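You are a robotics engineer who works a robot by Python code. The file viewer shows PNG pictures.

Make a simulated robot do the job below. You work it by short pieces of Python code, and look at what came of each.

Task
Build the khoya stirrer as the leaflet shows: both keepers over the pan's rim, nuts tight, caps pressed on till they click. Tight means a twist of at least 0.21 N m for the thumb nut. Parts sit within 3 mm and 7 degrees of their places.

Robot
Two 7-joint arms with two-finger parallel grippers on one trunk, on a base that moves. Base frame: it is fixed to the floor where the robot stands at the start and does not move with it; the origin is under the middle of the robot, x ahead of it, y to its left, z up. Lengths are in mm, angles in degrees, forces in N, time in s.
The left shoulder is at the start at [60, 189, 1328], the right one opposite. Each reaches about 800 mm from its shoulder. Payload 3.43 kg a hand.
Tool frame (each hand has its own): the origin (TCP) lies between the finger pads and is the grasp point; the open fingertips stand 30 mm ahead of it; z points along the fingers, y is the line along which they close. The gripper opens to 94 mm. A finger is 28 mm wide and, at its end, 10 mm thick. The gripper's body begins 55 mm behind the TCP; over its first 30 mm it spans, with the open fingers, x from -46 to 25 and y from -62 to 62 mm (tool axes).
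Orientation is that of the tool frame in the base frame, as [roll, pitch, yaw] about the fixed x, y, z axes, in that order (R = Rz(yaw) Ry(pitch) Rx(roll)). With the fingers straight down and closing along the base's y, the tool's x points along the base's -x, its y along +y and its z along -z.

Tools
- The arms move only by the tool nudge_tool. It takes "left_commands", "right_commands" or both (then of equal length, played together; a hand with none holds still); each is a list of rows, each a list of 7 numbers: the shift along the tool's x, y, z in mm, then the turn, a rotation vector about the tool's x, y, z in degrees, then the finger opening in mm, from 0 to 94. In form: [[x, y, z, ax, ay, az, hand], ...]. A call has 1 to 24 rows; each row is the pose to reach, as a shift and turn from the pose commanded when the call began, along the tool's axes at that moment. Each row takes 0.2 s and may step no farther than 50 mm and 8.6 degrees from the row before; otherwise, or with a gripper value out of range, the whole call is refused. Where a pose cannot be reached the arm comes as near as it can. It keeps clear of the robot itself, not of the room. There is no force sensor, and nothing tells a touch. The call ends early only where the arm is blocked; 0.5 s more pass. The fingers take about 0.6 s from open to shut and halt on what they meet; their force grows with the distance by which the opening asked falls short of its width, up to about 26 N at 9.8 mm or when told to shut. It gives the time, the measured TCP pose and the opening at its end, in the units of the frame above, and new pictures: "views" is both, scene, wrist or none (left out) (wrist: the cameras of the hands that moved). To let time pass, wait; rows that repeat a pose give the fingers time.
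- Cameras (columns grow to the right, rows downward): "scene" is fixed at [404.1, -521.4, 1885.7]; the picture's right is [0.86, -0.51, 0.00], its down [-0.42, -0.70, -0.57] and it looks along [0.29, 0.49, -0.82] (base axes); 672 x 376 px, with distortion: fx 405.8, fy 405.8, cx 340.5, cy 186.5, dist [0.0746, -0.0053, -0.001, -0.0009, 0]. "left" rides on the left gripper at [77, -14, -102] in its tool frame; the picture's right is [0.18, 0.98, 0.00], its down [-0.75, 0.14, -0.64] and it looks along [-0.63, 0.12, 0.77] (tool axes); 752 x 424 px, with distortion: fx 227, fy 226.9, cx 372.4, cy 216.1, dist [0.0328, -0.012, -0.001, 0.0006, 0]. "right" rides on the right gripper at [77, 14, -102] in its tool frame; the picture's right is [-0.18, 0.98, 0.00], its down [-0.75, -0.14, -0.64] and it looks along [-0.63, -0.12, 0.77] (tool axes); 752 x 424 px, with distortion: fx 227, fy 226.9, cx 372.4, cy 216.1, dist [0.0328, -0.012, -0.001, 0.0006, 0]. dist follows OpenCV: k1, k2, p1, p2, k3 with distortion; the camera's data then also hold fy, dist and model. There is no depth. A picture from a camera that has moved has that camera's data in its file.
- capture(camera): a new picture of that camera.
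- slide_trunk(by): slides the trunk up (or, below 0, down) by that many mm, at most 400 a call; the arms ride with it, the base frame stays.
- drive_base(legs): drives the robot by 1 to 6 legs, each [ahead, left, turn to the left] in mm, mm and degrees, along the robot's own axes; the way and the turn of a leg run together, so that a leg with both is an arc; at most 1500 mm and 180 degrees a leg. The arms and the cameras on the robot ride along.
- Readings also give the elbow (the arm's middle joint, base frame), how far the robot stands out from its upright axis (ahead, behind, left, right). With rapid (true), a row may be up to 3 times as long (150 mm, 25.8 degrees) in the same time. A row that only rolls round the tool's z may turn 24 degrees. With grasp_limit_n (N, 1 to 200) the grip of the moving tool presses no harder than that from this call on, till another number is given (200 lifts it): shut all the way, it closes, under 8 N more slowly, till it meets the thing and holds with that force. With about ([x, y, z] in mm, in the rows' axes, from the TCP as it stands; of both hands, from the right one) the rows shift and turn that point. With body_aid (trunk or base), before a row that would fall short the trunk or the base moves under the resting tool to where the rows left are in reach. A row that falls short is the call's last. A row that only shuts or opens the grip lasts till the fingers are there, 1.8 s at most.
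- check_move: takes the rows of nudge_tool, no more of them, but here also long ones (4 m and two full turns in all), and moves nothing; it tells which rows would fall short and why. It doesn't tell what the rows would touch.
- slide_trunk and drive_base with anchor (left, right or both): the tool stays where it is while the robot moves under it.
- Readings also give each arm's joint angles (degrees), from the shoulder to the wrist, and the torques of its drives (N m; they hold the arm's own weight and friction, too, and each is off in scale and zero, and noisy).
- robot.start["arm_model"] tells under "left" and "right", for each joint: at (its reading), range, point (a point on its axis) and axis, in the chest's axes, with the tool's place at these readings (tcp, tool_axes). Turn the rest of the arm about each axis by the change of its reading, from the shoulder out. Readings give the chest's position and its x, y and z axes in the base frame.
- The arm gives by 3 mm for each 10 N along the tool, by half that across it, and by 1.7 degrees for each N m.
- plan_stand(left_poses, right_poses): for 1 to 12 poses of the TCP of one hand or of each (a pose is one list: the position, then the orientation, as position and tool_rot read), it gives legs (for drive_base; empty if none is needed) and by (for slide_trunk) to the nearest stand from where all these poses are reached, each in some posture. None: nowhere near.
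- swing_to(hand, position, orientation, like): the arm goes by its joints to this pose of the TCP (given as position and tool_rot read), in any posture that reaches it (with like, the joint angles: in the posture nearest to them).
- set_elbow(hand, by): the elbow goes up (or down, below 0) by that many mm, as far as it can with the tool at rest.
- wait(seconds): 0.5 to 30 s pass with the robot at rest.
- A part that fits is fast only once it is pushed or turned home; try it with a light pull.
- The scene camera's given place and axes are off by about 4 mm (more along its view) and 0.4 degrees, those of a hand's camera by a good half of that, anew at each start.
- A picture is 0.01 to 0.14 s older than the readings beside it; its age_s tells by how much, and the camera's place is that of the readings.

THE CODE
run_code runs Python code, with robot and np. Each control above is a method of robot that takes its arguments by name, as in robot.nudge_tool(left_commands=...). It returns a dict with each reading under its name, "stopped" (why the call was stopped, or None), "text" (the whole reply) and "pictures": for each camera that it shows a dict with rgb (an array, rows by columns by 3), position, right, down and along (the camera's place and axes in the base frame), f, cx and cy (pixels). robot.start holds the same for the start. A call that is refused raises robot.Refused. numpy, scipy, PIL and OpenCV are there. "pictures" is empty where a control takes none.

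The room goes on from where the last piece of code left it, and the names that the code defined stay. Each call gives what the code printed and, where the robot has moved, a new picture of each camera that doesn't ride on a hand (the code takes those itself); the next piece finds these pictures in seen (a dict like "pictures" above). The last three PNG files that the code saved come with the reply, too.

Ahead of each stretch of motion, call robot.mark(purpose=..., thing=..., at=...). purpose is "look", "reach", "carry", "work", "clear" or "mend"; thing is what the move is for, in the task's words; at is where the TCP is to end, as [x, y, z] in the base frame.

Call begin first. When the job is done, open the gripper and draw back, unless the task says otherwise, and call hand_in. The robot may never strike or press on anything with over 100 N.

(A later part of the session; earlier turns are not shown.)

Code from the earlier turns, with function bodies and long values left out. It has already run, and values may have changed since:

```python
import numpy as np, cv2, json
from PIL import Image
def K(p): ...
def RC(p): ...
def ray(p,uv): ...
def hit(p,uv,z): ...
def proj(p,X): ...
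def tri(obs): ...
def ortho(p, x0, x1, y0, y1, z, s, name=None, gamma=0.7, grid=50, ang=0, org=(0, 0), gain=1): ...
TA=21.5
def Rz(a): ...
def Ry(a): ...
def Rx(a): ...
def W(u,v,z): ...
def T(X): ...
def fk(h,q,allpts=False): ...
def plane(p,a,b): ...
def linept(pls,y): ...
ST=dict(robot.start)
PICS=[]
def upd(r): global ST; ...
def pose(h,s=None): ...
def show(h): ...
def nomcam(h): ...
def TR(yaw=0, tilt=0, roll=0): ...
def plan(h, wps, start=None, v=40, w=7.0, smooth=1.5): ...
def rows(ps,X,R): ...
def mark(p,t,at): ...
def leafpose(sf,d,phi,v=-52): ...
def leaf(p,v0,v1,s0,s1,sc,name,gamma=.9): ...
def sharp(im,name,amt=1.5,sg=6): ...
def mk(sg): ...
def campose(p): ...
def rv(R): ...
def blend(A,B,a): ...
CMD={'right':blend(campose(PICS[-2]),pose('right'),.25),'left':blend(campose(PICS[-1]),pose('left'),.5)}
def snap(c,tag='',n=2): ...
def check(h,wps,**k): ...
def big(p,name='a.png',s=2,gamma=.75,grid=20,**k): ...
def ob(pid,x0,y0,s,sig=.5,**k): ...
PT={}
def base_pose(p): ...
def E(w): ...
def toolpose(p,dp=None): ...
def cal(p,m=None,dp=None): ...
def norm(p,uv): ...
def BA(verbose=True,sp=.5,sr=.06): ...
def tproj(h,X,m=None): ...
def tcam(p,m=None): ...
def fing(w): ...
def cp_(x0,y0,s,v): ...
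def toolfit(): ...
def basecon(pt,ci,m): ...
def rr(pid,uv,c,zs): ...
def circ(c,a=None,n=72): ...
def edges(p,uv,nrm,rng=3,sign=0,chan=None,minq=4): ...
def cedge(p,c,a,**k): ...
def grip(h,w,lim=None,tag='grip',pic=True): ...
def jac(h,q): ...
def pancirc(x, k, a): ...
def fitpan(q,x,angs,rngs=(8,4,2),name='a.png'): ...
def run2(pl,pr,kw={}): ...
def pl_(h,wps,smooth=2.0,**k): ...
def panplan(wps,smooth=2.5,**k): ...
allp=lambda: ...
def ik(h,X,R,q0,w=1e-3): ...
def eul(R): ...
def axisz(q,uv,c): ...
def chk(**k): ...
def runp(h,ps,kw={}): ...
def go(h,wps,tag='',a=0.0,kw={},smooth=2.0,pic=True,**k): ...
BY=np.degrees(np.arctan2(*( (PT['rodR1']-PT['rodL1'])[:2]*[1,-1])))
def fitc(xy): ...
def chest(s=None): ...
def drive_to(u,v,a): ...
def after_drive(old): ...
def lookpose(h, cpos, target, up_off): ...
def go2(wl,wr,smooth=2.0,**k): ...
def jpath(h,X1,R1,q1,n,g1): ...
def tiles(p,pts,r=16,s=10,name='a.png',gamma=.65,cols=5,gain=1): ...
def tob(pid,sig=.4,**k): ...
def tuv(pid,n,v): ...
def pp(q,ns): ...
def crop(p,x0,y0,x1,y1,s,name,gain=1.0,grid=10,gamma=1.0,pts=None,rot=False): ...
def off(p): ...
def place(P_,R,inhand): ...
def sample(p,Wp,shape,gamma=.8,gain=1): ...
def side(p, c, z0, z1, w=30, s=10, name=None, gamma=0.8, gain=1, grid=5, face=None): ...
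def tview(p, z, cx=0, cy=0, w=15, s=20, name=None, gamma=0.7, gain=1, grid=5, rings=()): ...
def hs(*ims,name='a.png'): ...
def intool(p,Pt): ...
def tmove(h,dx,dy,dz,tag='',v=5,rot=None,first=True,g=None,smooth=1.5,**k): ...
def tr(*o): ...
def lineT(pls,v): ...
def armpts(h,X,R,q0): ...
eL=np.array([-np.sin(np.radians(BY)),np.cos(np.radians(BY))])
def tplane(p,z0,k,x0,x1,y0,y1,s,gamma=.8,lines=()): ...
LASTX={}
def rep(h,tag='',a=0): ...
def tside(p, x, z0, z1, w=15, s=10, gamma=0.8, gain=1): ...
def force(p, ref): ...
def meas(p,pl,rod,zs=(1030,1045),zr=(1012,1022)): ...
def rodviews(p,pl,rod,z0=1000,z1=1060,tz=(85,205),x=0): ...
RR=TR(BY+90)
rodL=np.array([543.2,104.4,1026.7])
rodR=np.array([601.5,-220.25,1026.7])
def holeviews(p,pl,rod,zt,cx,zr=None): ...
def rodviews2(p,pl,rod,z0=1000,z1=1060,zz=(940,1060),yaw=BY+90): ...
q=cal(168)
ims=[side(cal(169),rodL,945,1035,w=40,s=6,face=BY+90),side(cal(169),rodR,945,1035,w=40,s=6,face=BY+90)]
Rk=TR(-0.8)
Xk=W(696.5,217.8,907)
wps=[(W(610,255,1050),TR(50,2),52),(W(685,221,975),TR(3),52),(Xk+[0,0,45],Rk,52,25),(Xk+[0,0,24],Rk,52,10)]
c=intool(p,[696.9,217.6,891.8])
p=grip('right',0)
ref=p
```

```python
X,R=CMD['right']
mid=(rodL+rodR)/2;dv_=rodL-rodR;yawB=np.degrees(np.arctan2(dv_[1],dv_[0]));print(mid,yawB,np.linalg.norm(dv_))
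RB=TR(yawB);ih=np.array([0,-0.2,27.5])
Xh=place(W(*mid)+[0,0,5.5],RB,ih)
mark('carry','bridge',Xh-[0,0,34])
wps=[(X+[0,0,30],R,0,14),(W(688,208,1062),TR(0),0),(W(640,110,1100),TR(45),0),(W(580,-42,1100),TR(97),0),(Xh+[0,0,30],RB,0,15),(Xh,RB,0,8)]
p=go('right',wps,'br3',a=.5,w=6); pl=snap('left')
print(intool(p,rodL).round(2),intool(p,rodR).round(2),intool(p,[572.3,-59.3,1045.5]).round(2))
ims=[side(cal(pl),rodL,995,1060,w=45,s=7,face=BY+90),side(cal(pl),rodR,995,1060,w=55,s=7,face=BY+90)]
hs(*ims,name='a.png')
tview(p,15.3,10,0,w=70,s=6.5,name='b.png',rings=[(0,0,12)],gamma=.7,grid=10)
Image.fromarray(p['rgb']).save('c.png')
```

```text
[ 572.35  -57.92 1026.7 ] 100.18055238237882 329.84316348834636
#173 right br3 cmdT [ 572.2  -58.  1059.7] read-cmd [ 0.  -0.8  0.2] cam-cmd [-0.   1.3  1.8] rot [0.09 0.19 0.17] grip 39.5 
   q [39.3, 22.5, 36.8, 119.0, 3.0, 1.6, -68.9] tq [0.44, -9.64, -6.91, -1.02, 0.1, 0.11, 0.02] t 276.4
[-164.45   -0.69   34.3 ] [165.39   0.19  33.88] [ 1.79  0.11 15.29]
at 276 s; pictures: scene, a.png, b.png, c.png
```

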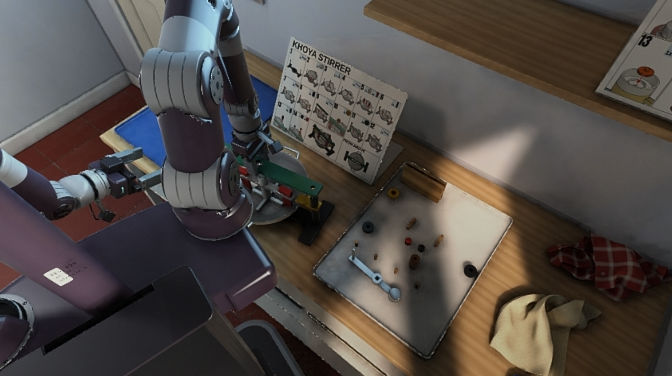

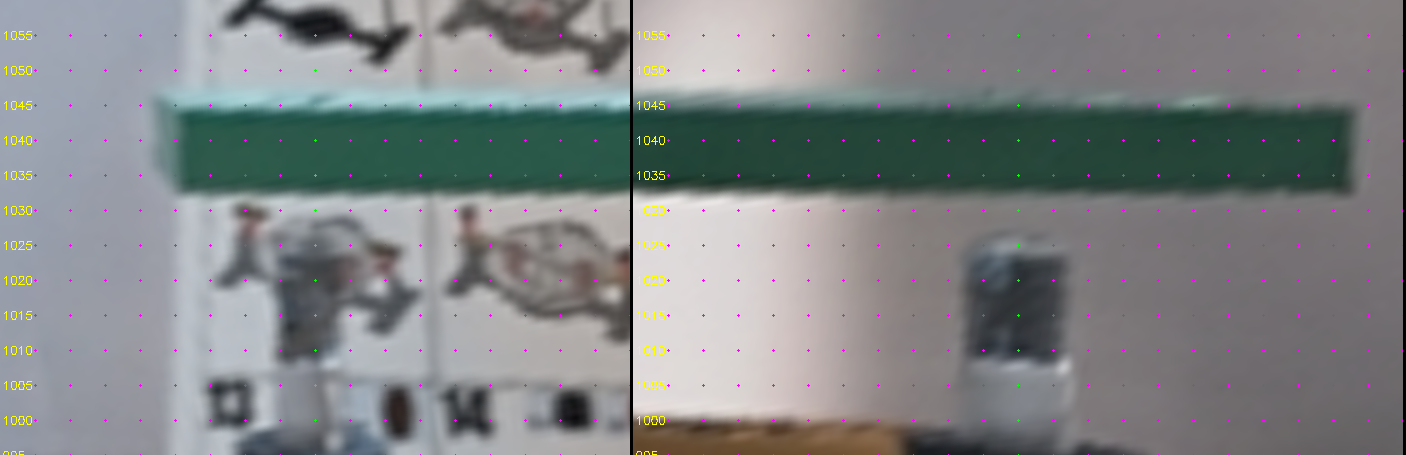

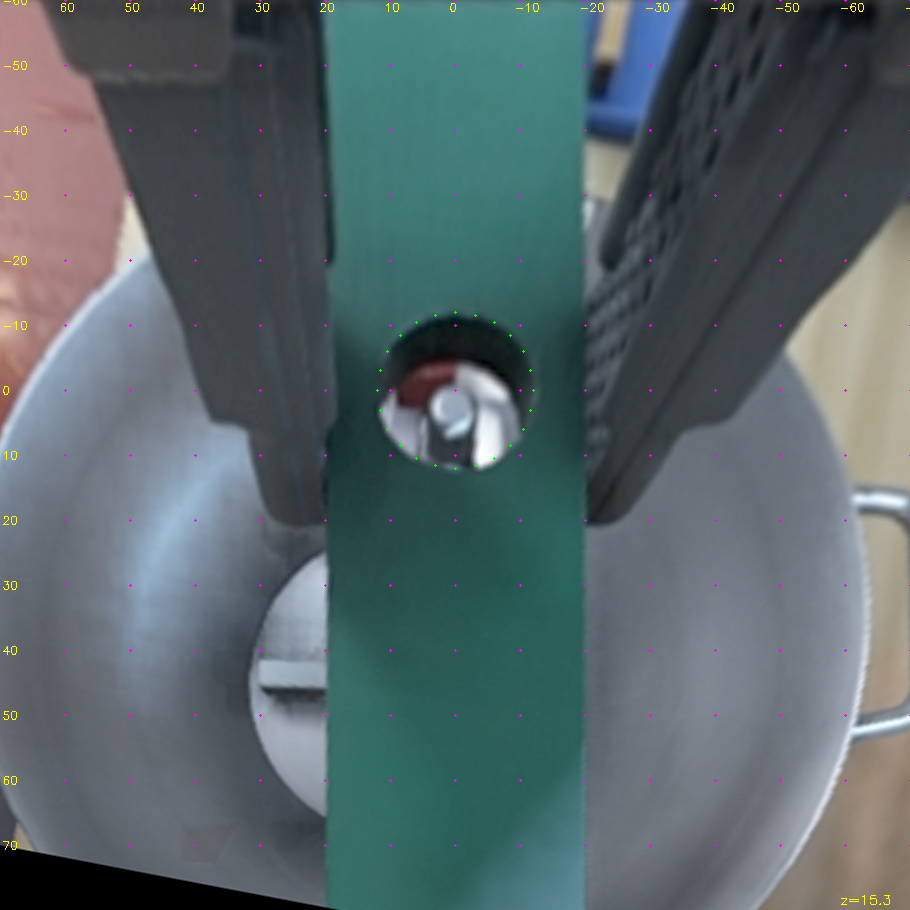

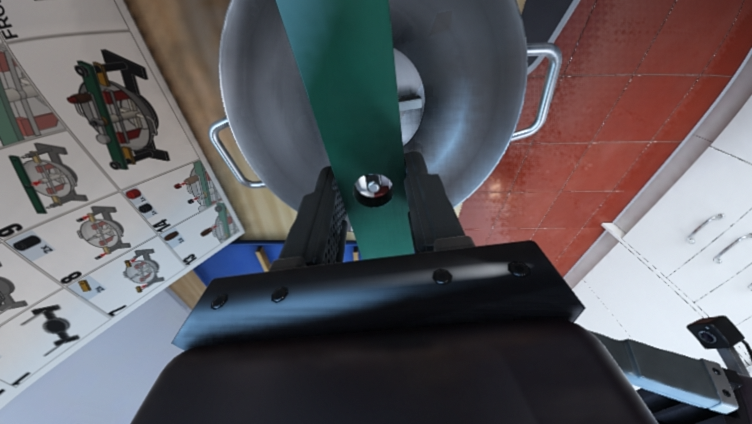

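```python
def adcam(pl,rod):
    o=T(cal(pl)['position'])-rod;b=np.radians(BY)
    return -o[0]*np.sin(b)+o[1]*np.cos(b), o[0]*np.cos(b)+o[1]*np.sin(b)
def app(pl,rod,a,d):
    ca,cd=adcam(pl,rod);return ca+(a-ca)*(-cd)/(d-cd)
print(adcam(pl,rodL),adcam(pl,rodR))
for da,dd in [(0,0),(1,0),(0,1)]:
    print(da,dd,'L near',round(app(pl,rodL,20+da,-20+dd),2),'L far',round(app(pl,rodL,20+da,20+dd),2),'R near',round(app(pl,rodR,-20+da,-20+dd),2))
ims=[side(cal(pl),rodL,1000,1055,w=30,s=11,face=BY+90),side(cal(pl),rodR-25*np.append(eL[:2],0),1000,1055,w=37,s=9,face=BY+90)]
hs(*ims,name='a.png')
s_=snap('scene',n=4)
hs(ortho(cal(s_),-40,40,-205,-125,1046.6,8,grid=5,ang=TA+BY,org=W(*mid)[:2],gamma=.5),ortho(cal(s_),-40,40,-205,-125,967,8,grid=5,ang=TA+BY,org=W(*mid)[:2],gamma=.5),name='b.png')
hs(tview(p,16,0,0,w=15,s=20,gamma=.9),name='c.png')
```

```text
(np.float64(47.36154002798746), np.float64(-290.9839694712754)) (np.float64(377.20453691217443), np.float64(-291.3154909007816))
0 0 L near 17.98 L far 21.76 R near -49.28
1 0 L near 19.05 L far 22.7 R near -48.21
0 1 L near 18.09 L far 21.84 R near -47.71
at 276 s; pictures: a.png, b.png, c.png
```

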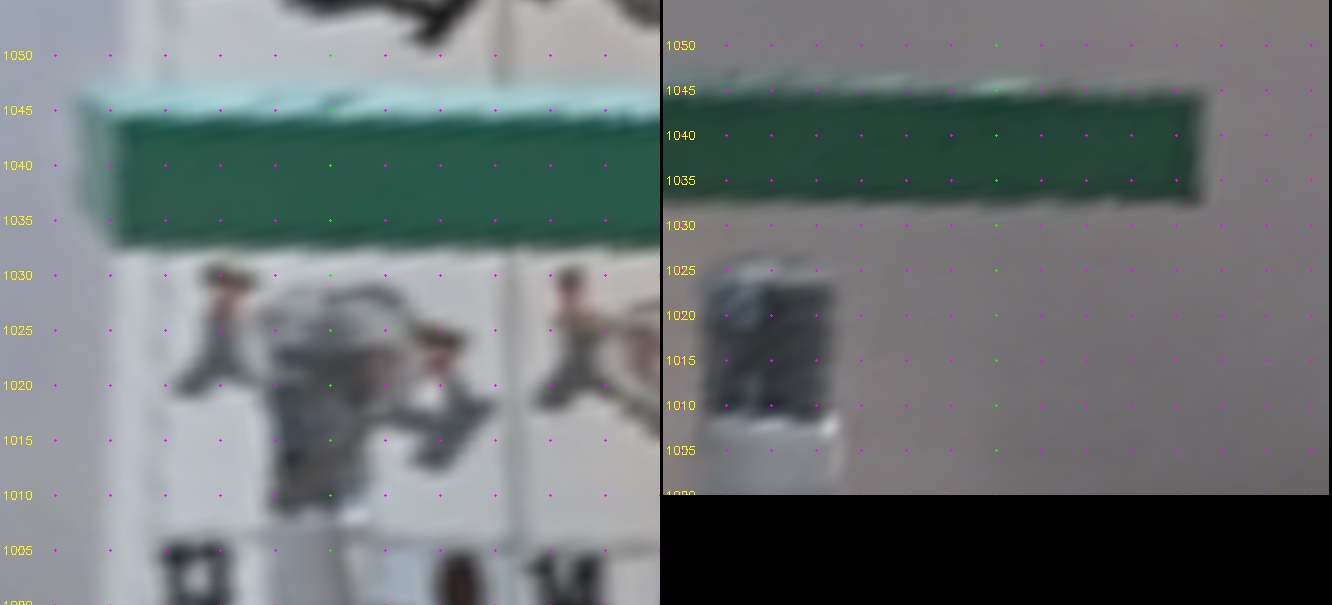

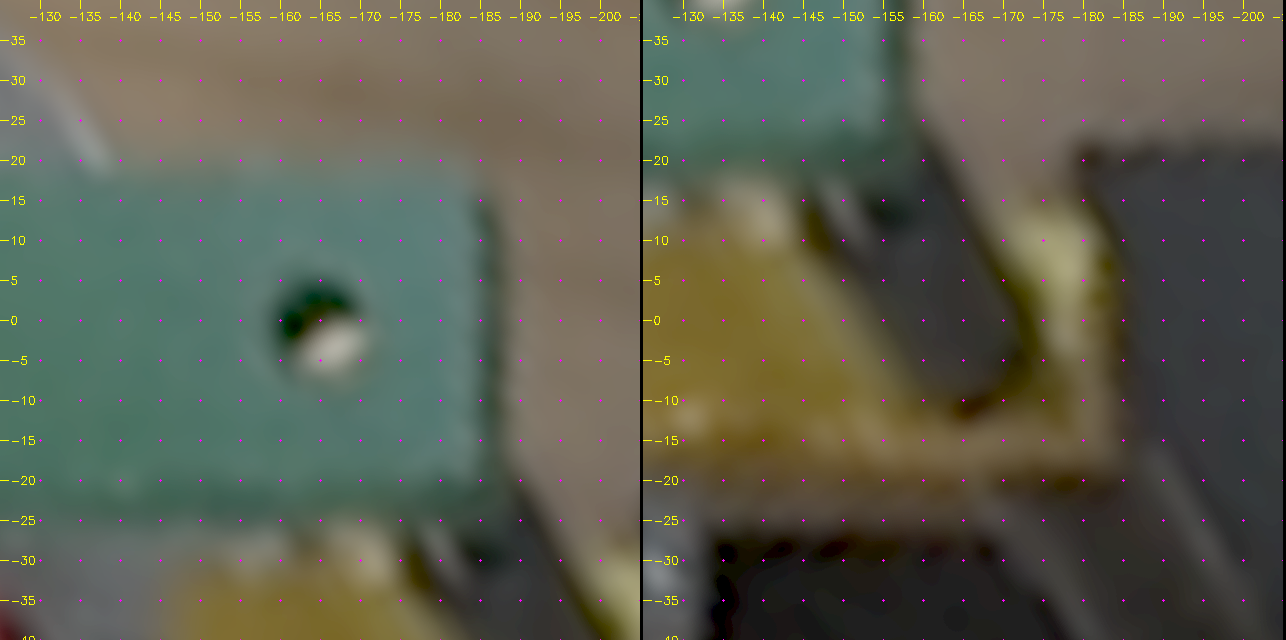

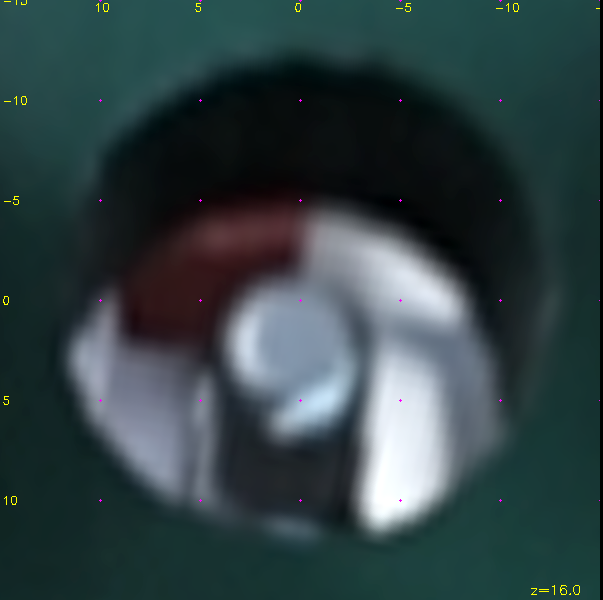

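```python
ref=p
p=tmove('right',0.45,0.25,12,'br4',v=4); pl=snap('left');print(force(p,ref))
ims=[side(cal(pl),rodL,995,1060,w=45,s=7,face=BY+90),side(cal(pl),rodR,995,1060,w=55,s=7,face=BY+90)]
hs(*ims,name='a.png')
hs(tview(p,15.3,0,0,w=25,s=12,gamma=.9),name='c.png')
```

```text
#176 right br4 cmdT [ 572.   -58.1 1048.6] read-cmd [-0.5  1.1 -2. ] cam-cmd [ 0.   1.8 -0.8] rot [0.07 0.14 0.1 ] grip 39.5 
   q [39.2, 23.3, 40.3, 115.9, 4.5, 0.6, -70.4] tq [0.16, -10.06, -6.72, -0.73, 0.06, 0.12, 0.0] t 277.9
-0.577425819346545
at 278 s; pictures: scene, a.png, c.png
```

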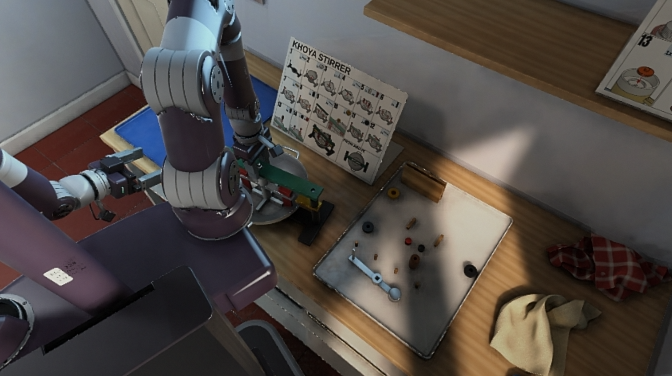

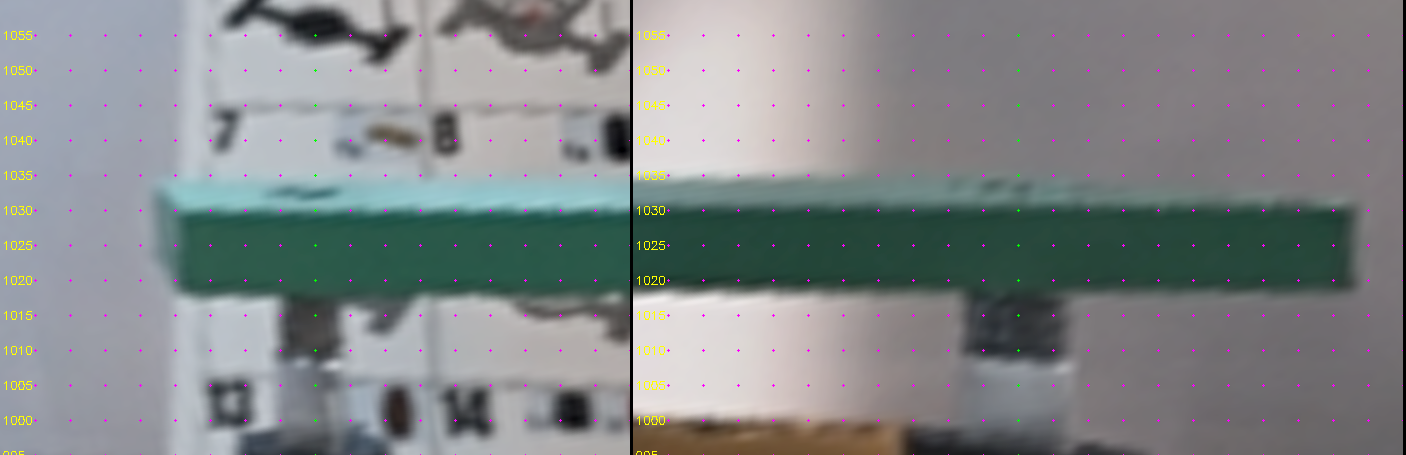

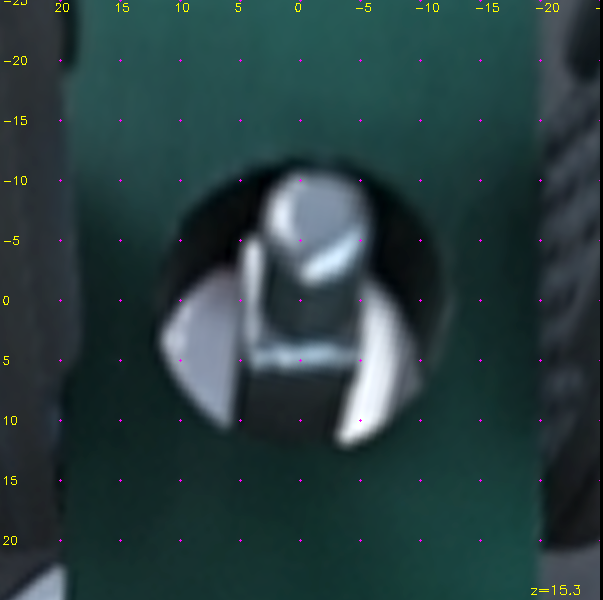

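```python
p=tmove('right',0,0,23,'br5',v=8); pl=snap('left');print(force(p,ref))
ims=[side(cal(pl),rodL,975,1040,w=45,s=7,face=BY+90),side(cal(pl),rodR,975,1040,w=55,s=7,face=BY+90)]
hs(*ims,name='a.png')
```

```text
#178 right br5 cmdT [ 571.9  -58.1 1025.6] read-cmd [ 0.6  1.  -1. ] cam-cmd [ 1.9  0.9 -1. ] rot [-0.07  0.2   0.11] grip 39.5 
   q [39.2, 22.8, 48.9, 108.4, 3.7, -0.1, -69.6] tq [-0.32, -9.56, -7.11, -0.62, 0.03, 0.07, 0.02] t 279.6
-0.0478609396304968
at 280 s; pictures: scene, a.png
```

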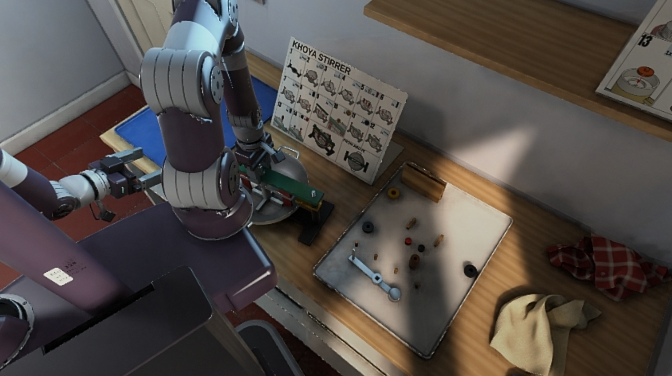

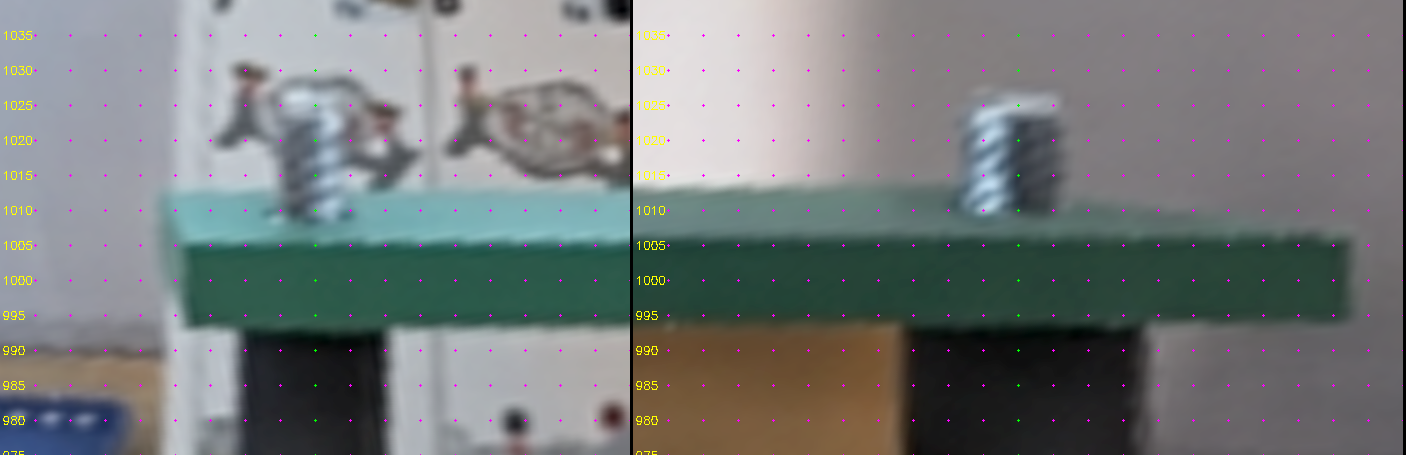

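```python
def best(P_,n=4):
    L=[]
    for q in PICS:
        if q['cam']=='scene': continue
        try: c=cal(q)
        except Exception: continue
        cc=(W(*P_)-c['position'])@RC(c)
        if cc[2]<=0: continue
        x,y=cc[:2]/cc[2]
        if abs(x)<1.5 and -0.88<y<0.1: L.append((round(np.linalg.norm(cc)),q['id'],q['tag'],T(c['position']).round()))
    return sorted(L,key=lambda t:t[0])[:n]
for k in ('bush','nut1','nut2','crank','grip','capk','capr'): print(k,best(PT[k],7))
ims=[ortho(cal(i),785,845,-375,-315,882.3,8,grid=5,ang=TA,gamma=.6) for i in (86,87)]
ims.append(side(cal(159),PT['bush'],855,895,w=25,s=10))
hs(*ims,name='a.png')
```

```text
bush [(190, 139, 'kp7', array([ 740., -479.,  993.])), (190, 140, 'grip', array([ 741., -480.,  993.])), (199, 137, 'kp6', array([ 743., -477., 1012.])), (221, 54, 'bl2', array([ 870., -437., 1075.])), (221, 55, 'grip', array([ 870., -437., 1075.])), (253, 52, 'bl1', array([ 870., -440., 1110.])), (259, 66, 'bl8', array([ 870., -508., 1074.]))]
nut1 [(192, 116, 'lg9', array([ 613., -344., 1064.])), (192, 117, 'grip', array([ 614., -344., 1064.])), (205, 101, 'lg2', array([ 613., -280., 1064.])), (205, 102, 'grip', array([ 613., -280., 1064.])), (216, 114, 'lg8', array([ 614., -345., 1088.])), (237, 100, 'lg1', array([ 611., -279., 1098.])), (285, 40, 'arm1', array([ 641., -505., 1118.]))]
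nut2 [(146, 42, 'arm3', array([ 691., -557.,  994.])), (146, 43, 'grip', array([ 691., -556.,  994.])), (187, 41, 'arm2', array([ 692., -557., 1044.])), (195, 139, 'kp7', array([ 740., -479.,  993.])), (195, 140, 'grip', array([ 741., -480.,  993.])), (208, 137, 'kp6', array([ 743., -477., 1012.])), (237, 150, 'sh2', array([ 530., -631., 1002.]))]
crank [(221, 116, 'lg9', array([ 613., -344., 1064.])), (221, 117, 'grip', array([ 614., -344., 1064.])), (242, 114, 'lg8', array([ 614., -345., 1088.])), (260, 101, 'lg2', array([ 613., -280., 1064.])), (260, 102, 'grip', array([ 613., -280., 1064.])), (286, 100, 'lg1', array([ 611., -279., 1098.])), (331, 86, 'col1', array([ 829., -364., 1055.]))]
grip [(171, 127, 'kp2', array([ 641., -659.,  994.])), (171, 128, 'grip', array([ 641., -658.,  994.])), (179, 125, 'kp1', array([ 640., -657., 1010.])), (210, 40, 'arm1', array([ 641., -505., 1118.])), (248, 114, 'lg8', array([ 614., -345., 1088.])), (268, 86, 'col1', array([ 829., -364., 1055.])), (386, 10, 'park', array([ 435., -337., 1172.]))]
capk [(133, 42, 'arm3', array([ 691., -557.,  994.])), (133, 43, 'grip', array([ 691., -556.,  994.])), (179, 41, 'arm2', array([ 692., -557., 1044.])), (254, 40, 'arm1', array([ 641., -505., 1118.])), (255, 86, 'col1', array([ 829., -364., 1055.])), (266, 116, 'lg9', array([ 613., -344., 1064.])), (266, 117, 'grip', array([ 614., -344., 1064.]))]
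capr [(152, 42, 'arm3', array([ 691., -557.,  994.])), (152, 43, 'grip', array([ 691., -556.,  994.])), (194, 41, 'arm2', array([ 692., -557., 1044.])), (199, 87, 'col2', array([ 823., -366., 1006.])), (199, 88, 'grip', array([ 823., -365., 1005.])), (238, 86, 'col1', array([ 829., -364., 1055.])), (243, 116, 'lg9', array([ 613., -344., 1064.]))]
at 280 s; pictures: a.png
```

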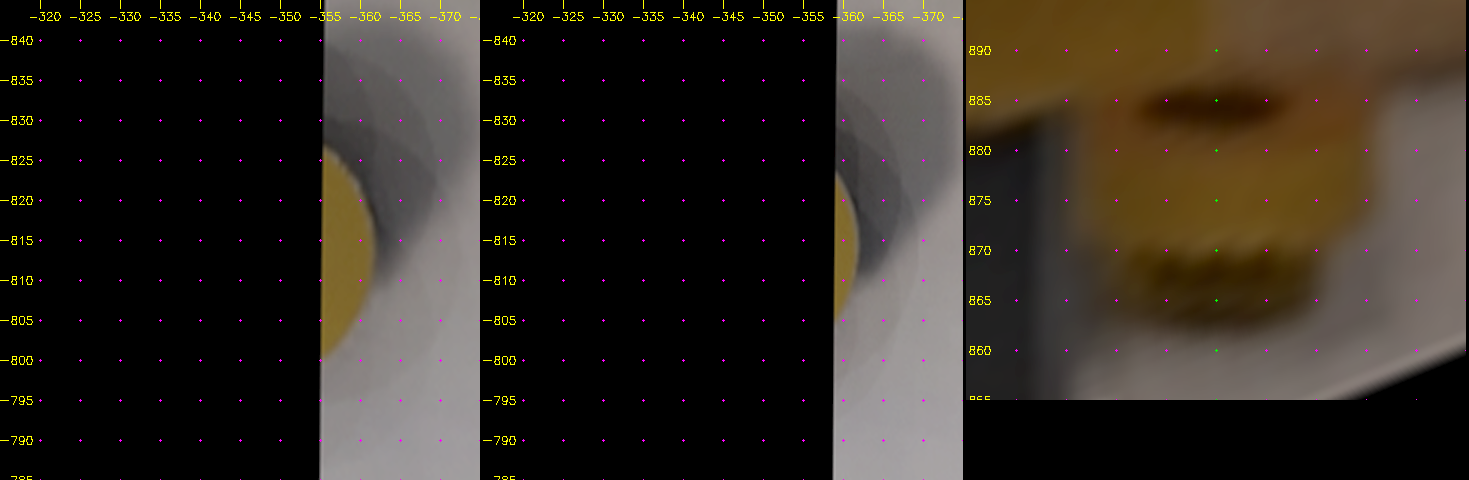

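```python
ims=[ortho(cal(54),785,845,-375,-315,882.3,8,grid=5,ang=TA,gamma=.6),side(cal(139),PT['bush'],845,900,w=25,s=9),side(cal(54),PT['bush'],835,910,w=25,s=6.5)]
hs(*ims,name='a.png')
ims=[ortho(cal(116),645,705,-380,-320,881.3,8,grid=5,ang=TA,gamma=.5),ortho(cal(42),703,763,-670,-610,881.3,8,grid=5,ang=TA,gamma=.5),side(cal(42),PT['nut2'],835,910,w=25,s=6.5,gamma=.5)]
hs(*ims,name='b.png')
```

```text
at 280 s; pictures: a.png, b.png
```

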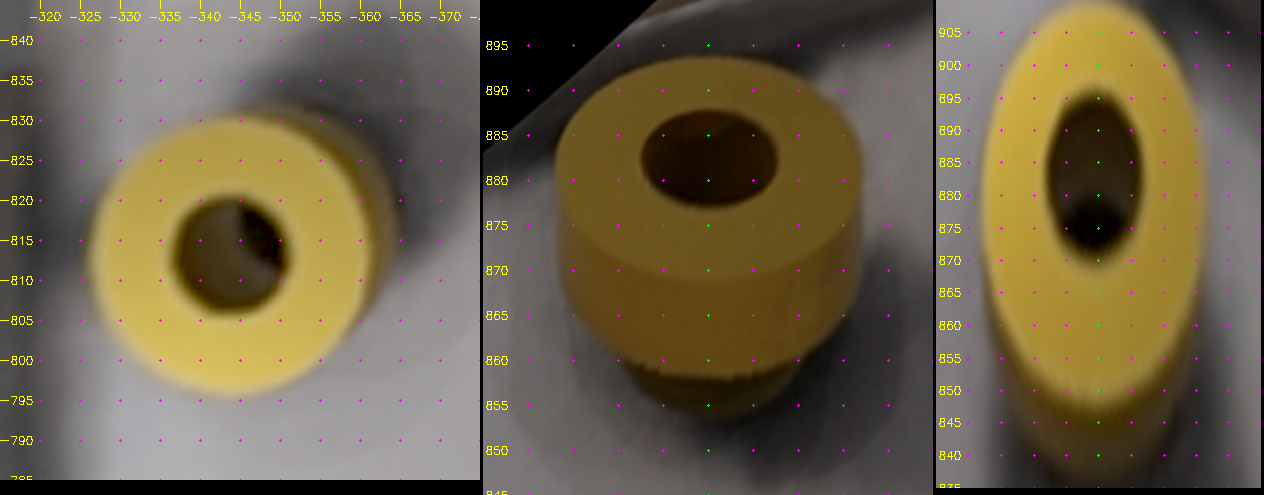

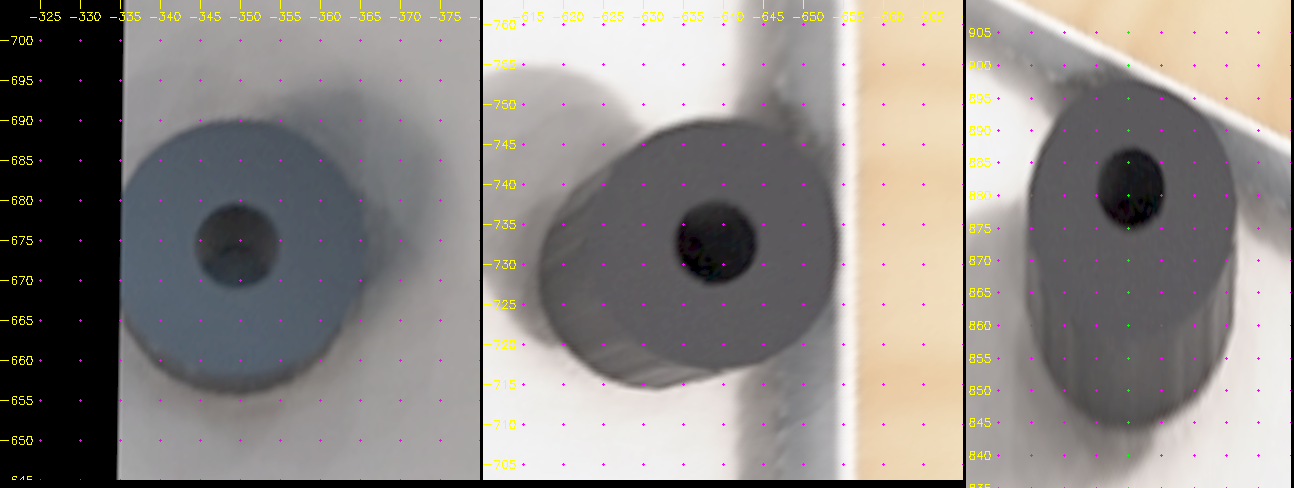

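```python
X,R=CMD['right']
mark('clear','bridge',X+[0,0,65])
p=grip('right',52);pl=snap('left')
ims=[side(cal(pl),rodL,975,1040,w=45,s=7,face=BY+90),side(cal(pl),rodR,975,1040,w=55,s=7,face=BY+90)]
hs(*ims,name='a.png')
go('right',[(X+[0,0,65],R,50)],pic=False)
mark('reach','bush',W(814,-344,904.6))
d=Rz(-ST['robot x, y, heading'][2])@W(0,-170,0);print(d)
old=dict(ST)
r=upd(robot.drive_base(legs=[[float(d[0]),float(d[1]),0]]));print(r['stopped'])
out=after_drive(old);LASTX.clear()
print(T(np.array(ST['robot x, y, heading'])*[1,1,0]),ST['robot x, y, heading'])
Image.fromarray(out['left']['rgb']).save('b.png');Image.fromarray(out['right']['rgb']).save('c.png')
```

```text
#180 grip grip 52.1 read-cmd [-0.3  0.4 -0.3] cam-cmd [-0.3  2.3 -0.8] tq [-0.06, -8.75, -6.22, -0.83, 0.02, 0.07, 0.04] t 280.2
[-163.17  -47.71    0.  ]
None
#182 right drive cmdT [ 573.6 -227.3 1090.6] read-cmd [-2.3 -1.2 -0.8] cam-cmd [-2.3  0.3 -1. ] rot [0.37 0.02 0.34] grip 50.0 
   q [39.3, 11.8, 42.4, 117.4, 0.8, 8.3, -66.6] tq [-0.52, -7.43, -6.58, -1.4, 0.03, 0.05, 0.09] t 283.6
#183 left drive cmdT [ 377.5  -48.2 1095.7] read-cmd [-1.5 -2.4  0.4] cam-cmd [-1.4 -2.2  0. ] rot [ 0.05 -0.19  0.14] grip 93.9 
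   q [-26.1, 13.4, 85.9, 67.5, -50.4, -57.8, 10.9] tq [0.21, -9.96, -9.16, -1.96, 0.15, -1.04, -0.1] t 283.6
[ 161.8  -378.33    0.  ] [289.2, -292.7, 95.2]
at 284 s; pictures: scene, a.png, b.png, c.png
```

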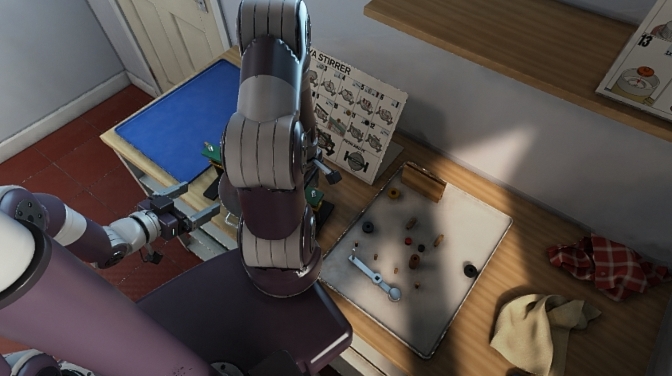

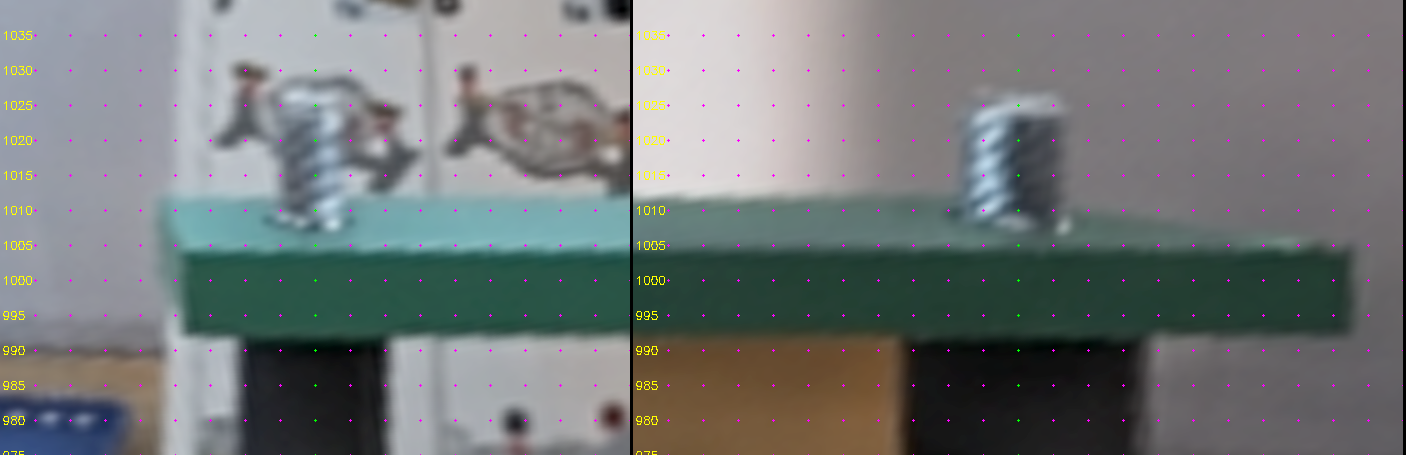

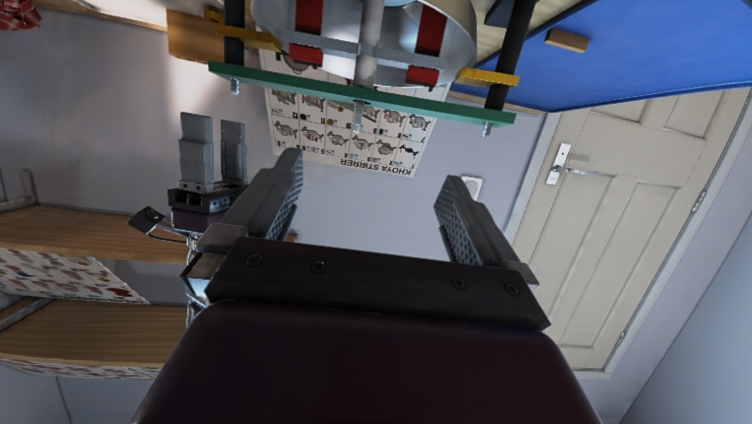

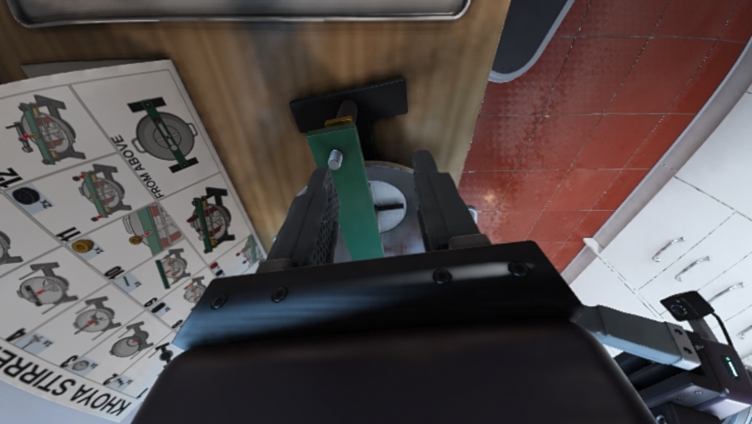

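```python
X,R=CMD['right']
Rk=TR(55);Xk=W(813.8,-344.1,882.3+22.3)
wps=[(W(680,-290,1060),TR(85),48),(W(790,-338,985),Rk,48),(Xk+[0,0,45],Rk,48,25),(Xk+[0,0,18],Rk,48,10)]
p=go('right',wps,'bu1',a=.5)
c=intool(p,PT['bush']);print(c)
tview(p,c[2],0,0,w=35,s=12,name='b.png',rings=[(c[0],c[1],7.5),(c[0],c[1],17)],gamma=.6)
```

```text
#184 right bu1 cmdT [ 813.8 -344.1  922.6] read-cmd [-0.6  3.6 -0.2] cam-cmd [0.4 4.  0.2] rot [ 0.22 -0.29  0.63] grip 48.1 
   q [69.8, 66.8, 26.4, 60.7, 0.2, 25.8, -51.9] tq [0.38, -14.14, -8.4, -3.02, 0.04, 0.15, -0.03] t 286.7
[ 3.02 -2.25 40.31]
at 287 s; pictures: scene, b.png
```

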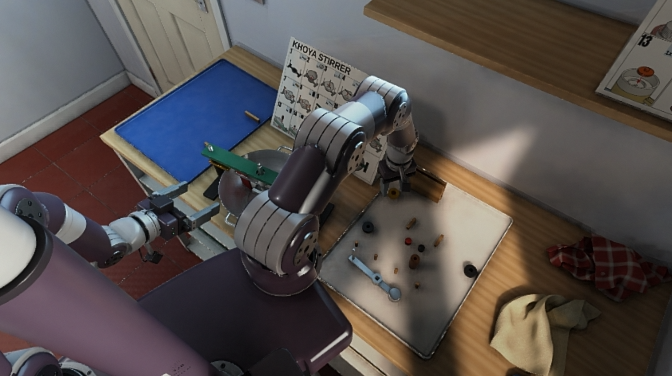

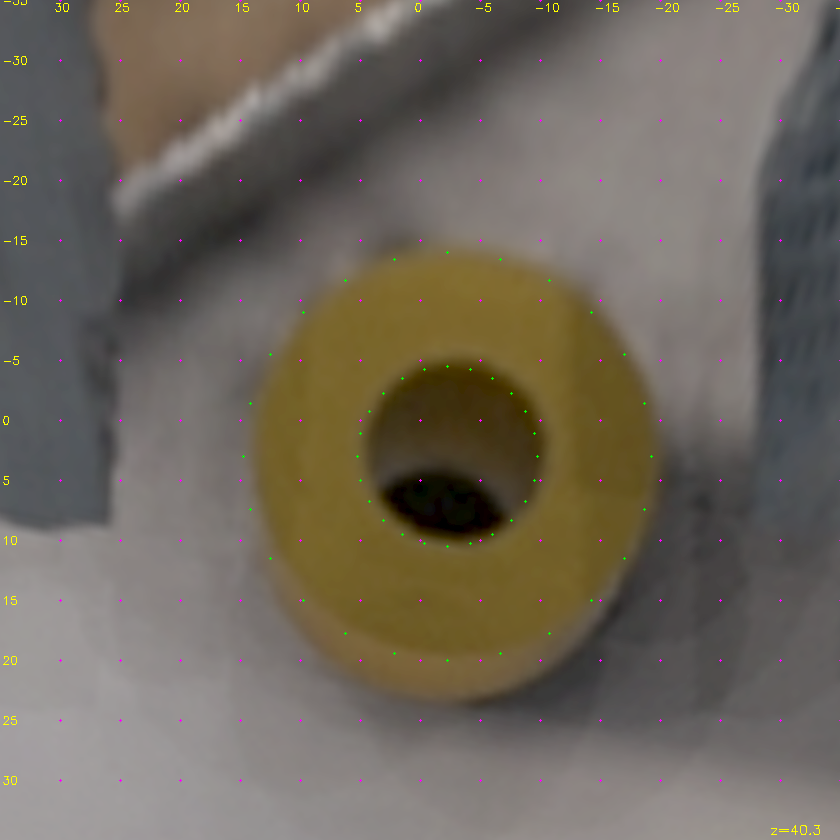

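```python
p=tmove('right',2.3,-2.7,18,'bu2',v=8,g=45)
p=grip('right',0)
tview(p,22.3,0,0,w=28,s=14,name='b.png',rings=[(0,0,7.5),(0,0,17)],gamma=.6)
```

```text
#185 right bu2 cmdT [ 814.7 -344.4  904.6] read-cmd [ 0.2  0.8 -0.7] cam-cmd [ 0.7 -0.  -0.8] rot [ 0.16 -0.09  0.61] grip 45.1 
   q [70.3, 70.9, 25.4, 57.6, 0.2, 25.9, -52.3] tq [-0.31, -14.66, -7.89, -2.65, -0.01, -0.01, 0.1] t 287.8
#186 grip grip 32.6 read-cmd [ 0.   0.5 -0.6] cam-cmd [0.8 1.6 0.2] tq [0.63, -14.17, -8.25, -2.97, 0.03, 0.08, 0.01] t 288.4
at 288 s; pictures: scene, b.png
```

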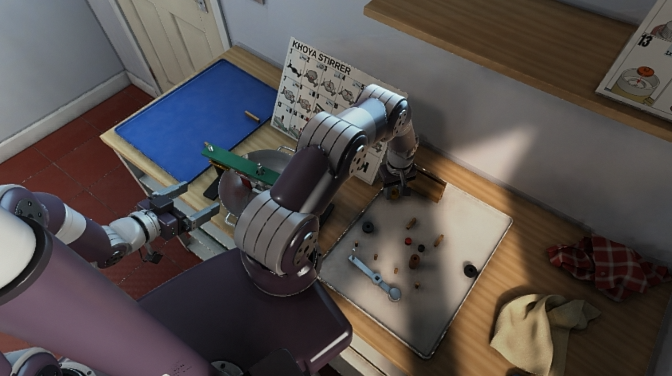

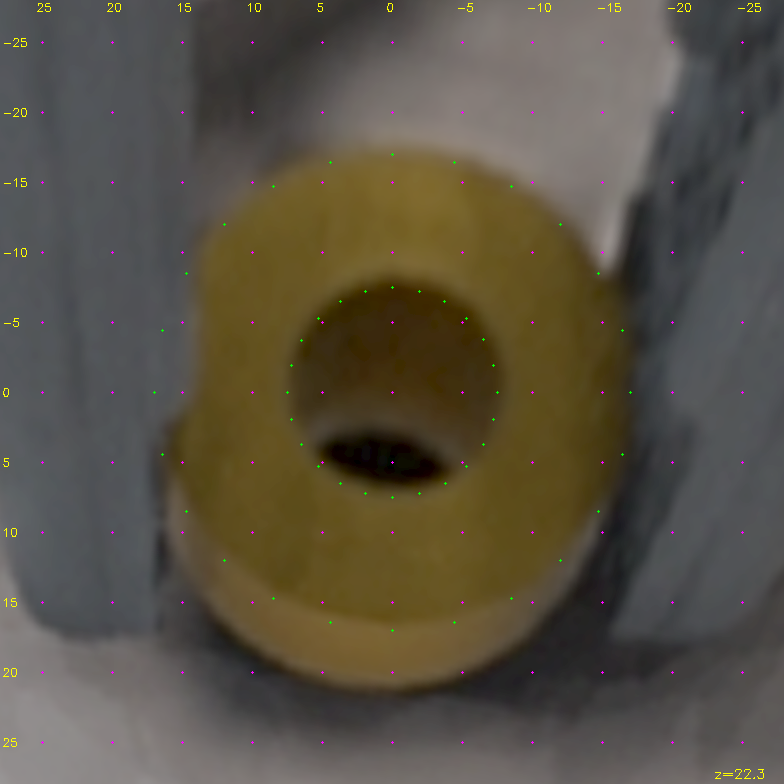

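```python
X,R=CMD['right'];R=E([0.1,0,0.5])@R;CMD['right']=(X,R)
shT=np.array([572.3,-59.3,1046.0])
ih=np.array([-0.7,-0.4,40.3])
Xh=place(W(*shT)+[0,0,4],RR,ih)
mark('carry','bush',Xh-[0,0,50])
wps=[(X+[0,0,70],R,0),(W(720,-270,1065),TR(72),0),(W(595,-90,1115),TR(98),0),(Xh+[0,0,20],RR,0,20),(Xh,RR,0,8)]
p=go('right',wps,'bu3',a=.5); pl=snap('left')
def shviews(p,pl,P_,z0=1015,z1=1075,tz=(20,140),x=0):
    print('in tool',intool(p,P_).round(2))
    a=side(cal(pl),P_,z0,z1,w=25,s=10,face=BY+90)
    b=tside(p,x,tz[0],tz[1],w=25,s=10,gamma=.6);b=np.array(Image.fromarray(b).resize((500,a.shape[0]),Image.LANCZOS))
    hs(a,b,name='a.png')
shviews(p,pl,shT)
tview(p,intool(p,[572,-58,1008.3])[2],0,0,w=30,s=14,name='b.png',gamma=.6)
```

```text
#187 right bu3 cmdT [ 572.   -60.1 1090.3] read-cmd [-1.2  0.7 -2. ] cam-cmd [-0.3  0.6 -0.9] rot [-0.03  0.09 -0.19] grip 32.6 
   q [18.0, 27.8, 33.5, 93.3, 0.0, 25.4, -44.1] tq [0.17, -11.34, -8.44, -2.78, 0.03, 0.05, 0.05] t 292.4
in tool [ 0.01 -0.94 43.03]
at 292 s; pictures: scene, a.png, b.png
```

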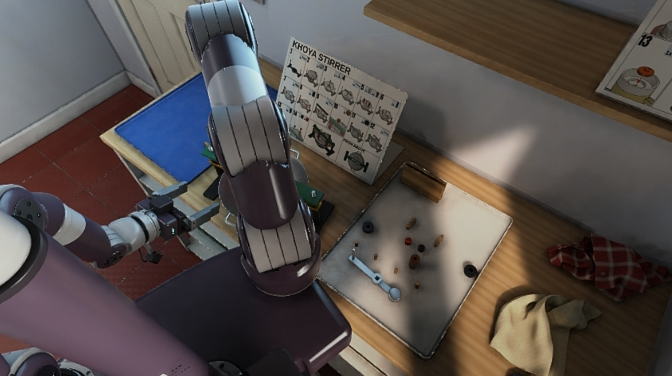

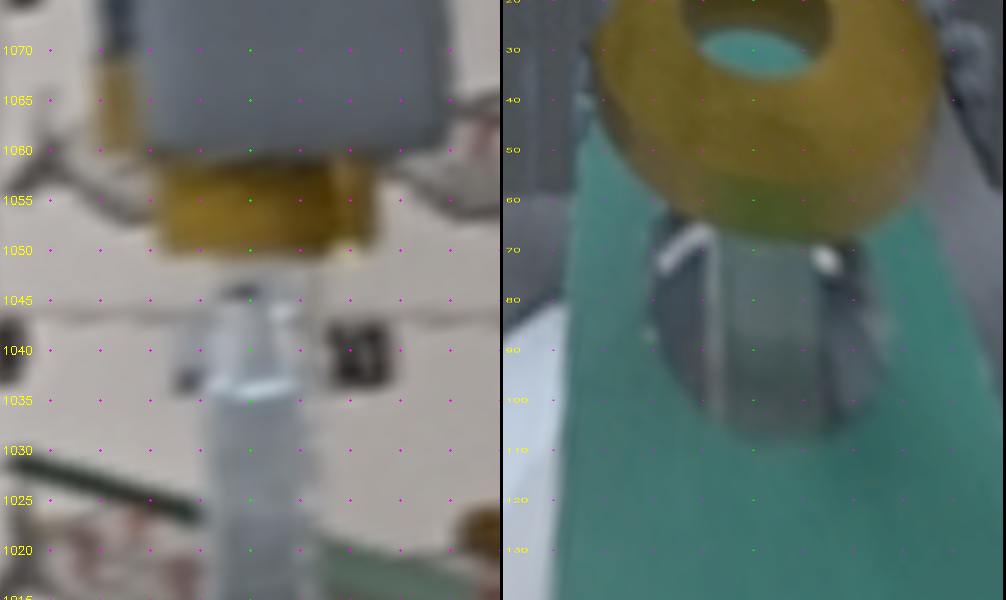

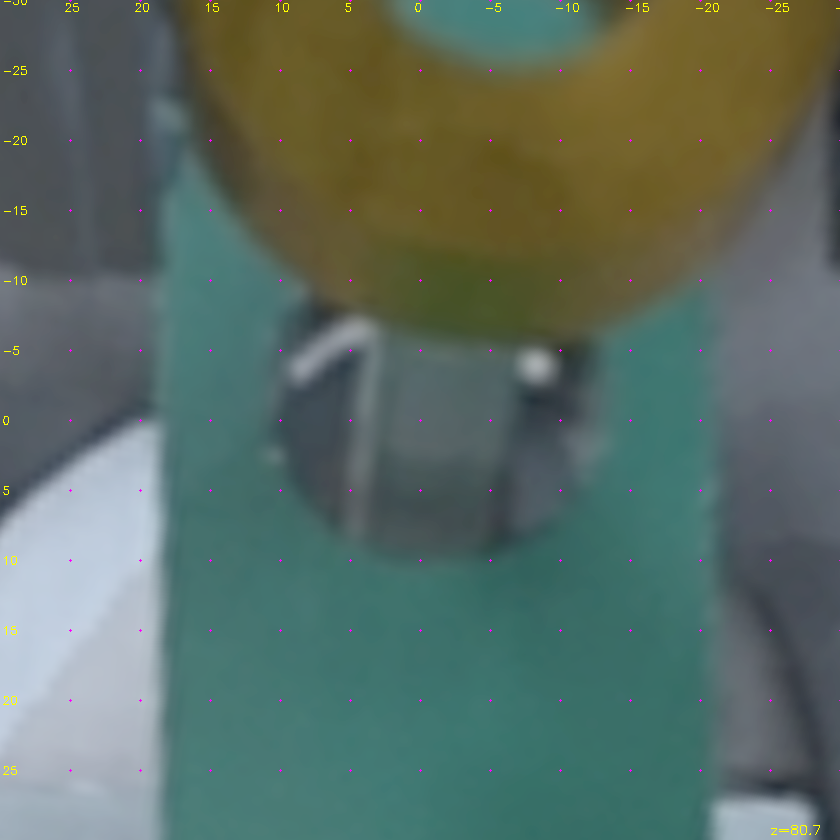

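```python
ref=p
p=tmove('right',-0.9,-0.8,17.5,'bu4',v=6); pl=snap('left');print(force(p,ref))
shviews(p,pl,shT,z0=995,z1=1055)
tview(p,64,0,0,w=30,s=14,name='b.png',gamma=.6)
```

```text
#189 right bu4 cmdT [ 572.2  -58.5 1071.7] read-cmd [-0.6 -0.2 -0.2] cam-cmd [ 0.1  0.  -0.6] rot [-0.05  0.11 -0.12] grip 32.6 
   q [18.0, 30.5, 34.1, 91.7, -0.1, 23.8, -44.1] tq [0.19, -12.27, -8.48, -3.03, 0.06, -0.22, 0.03] t 293.7
-1.5846391873778234
in tool [ 0.73 -0.18 25.43]
at 294 s; pictures: scene, a.png, b.png
```

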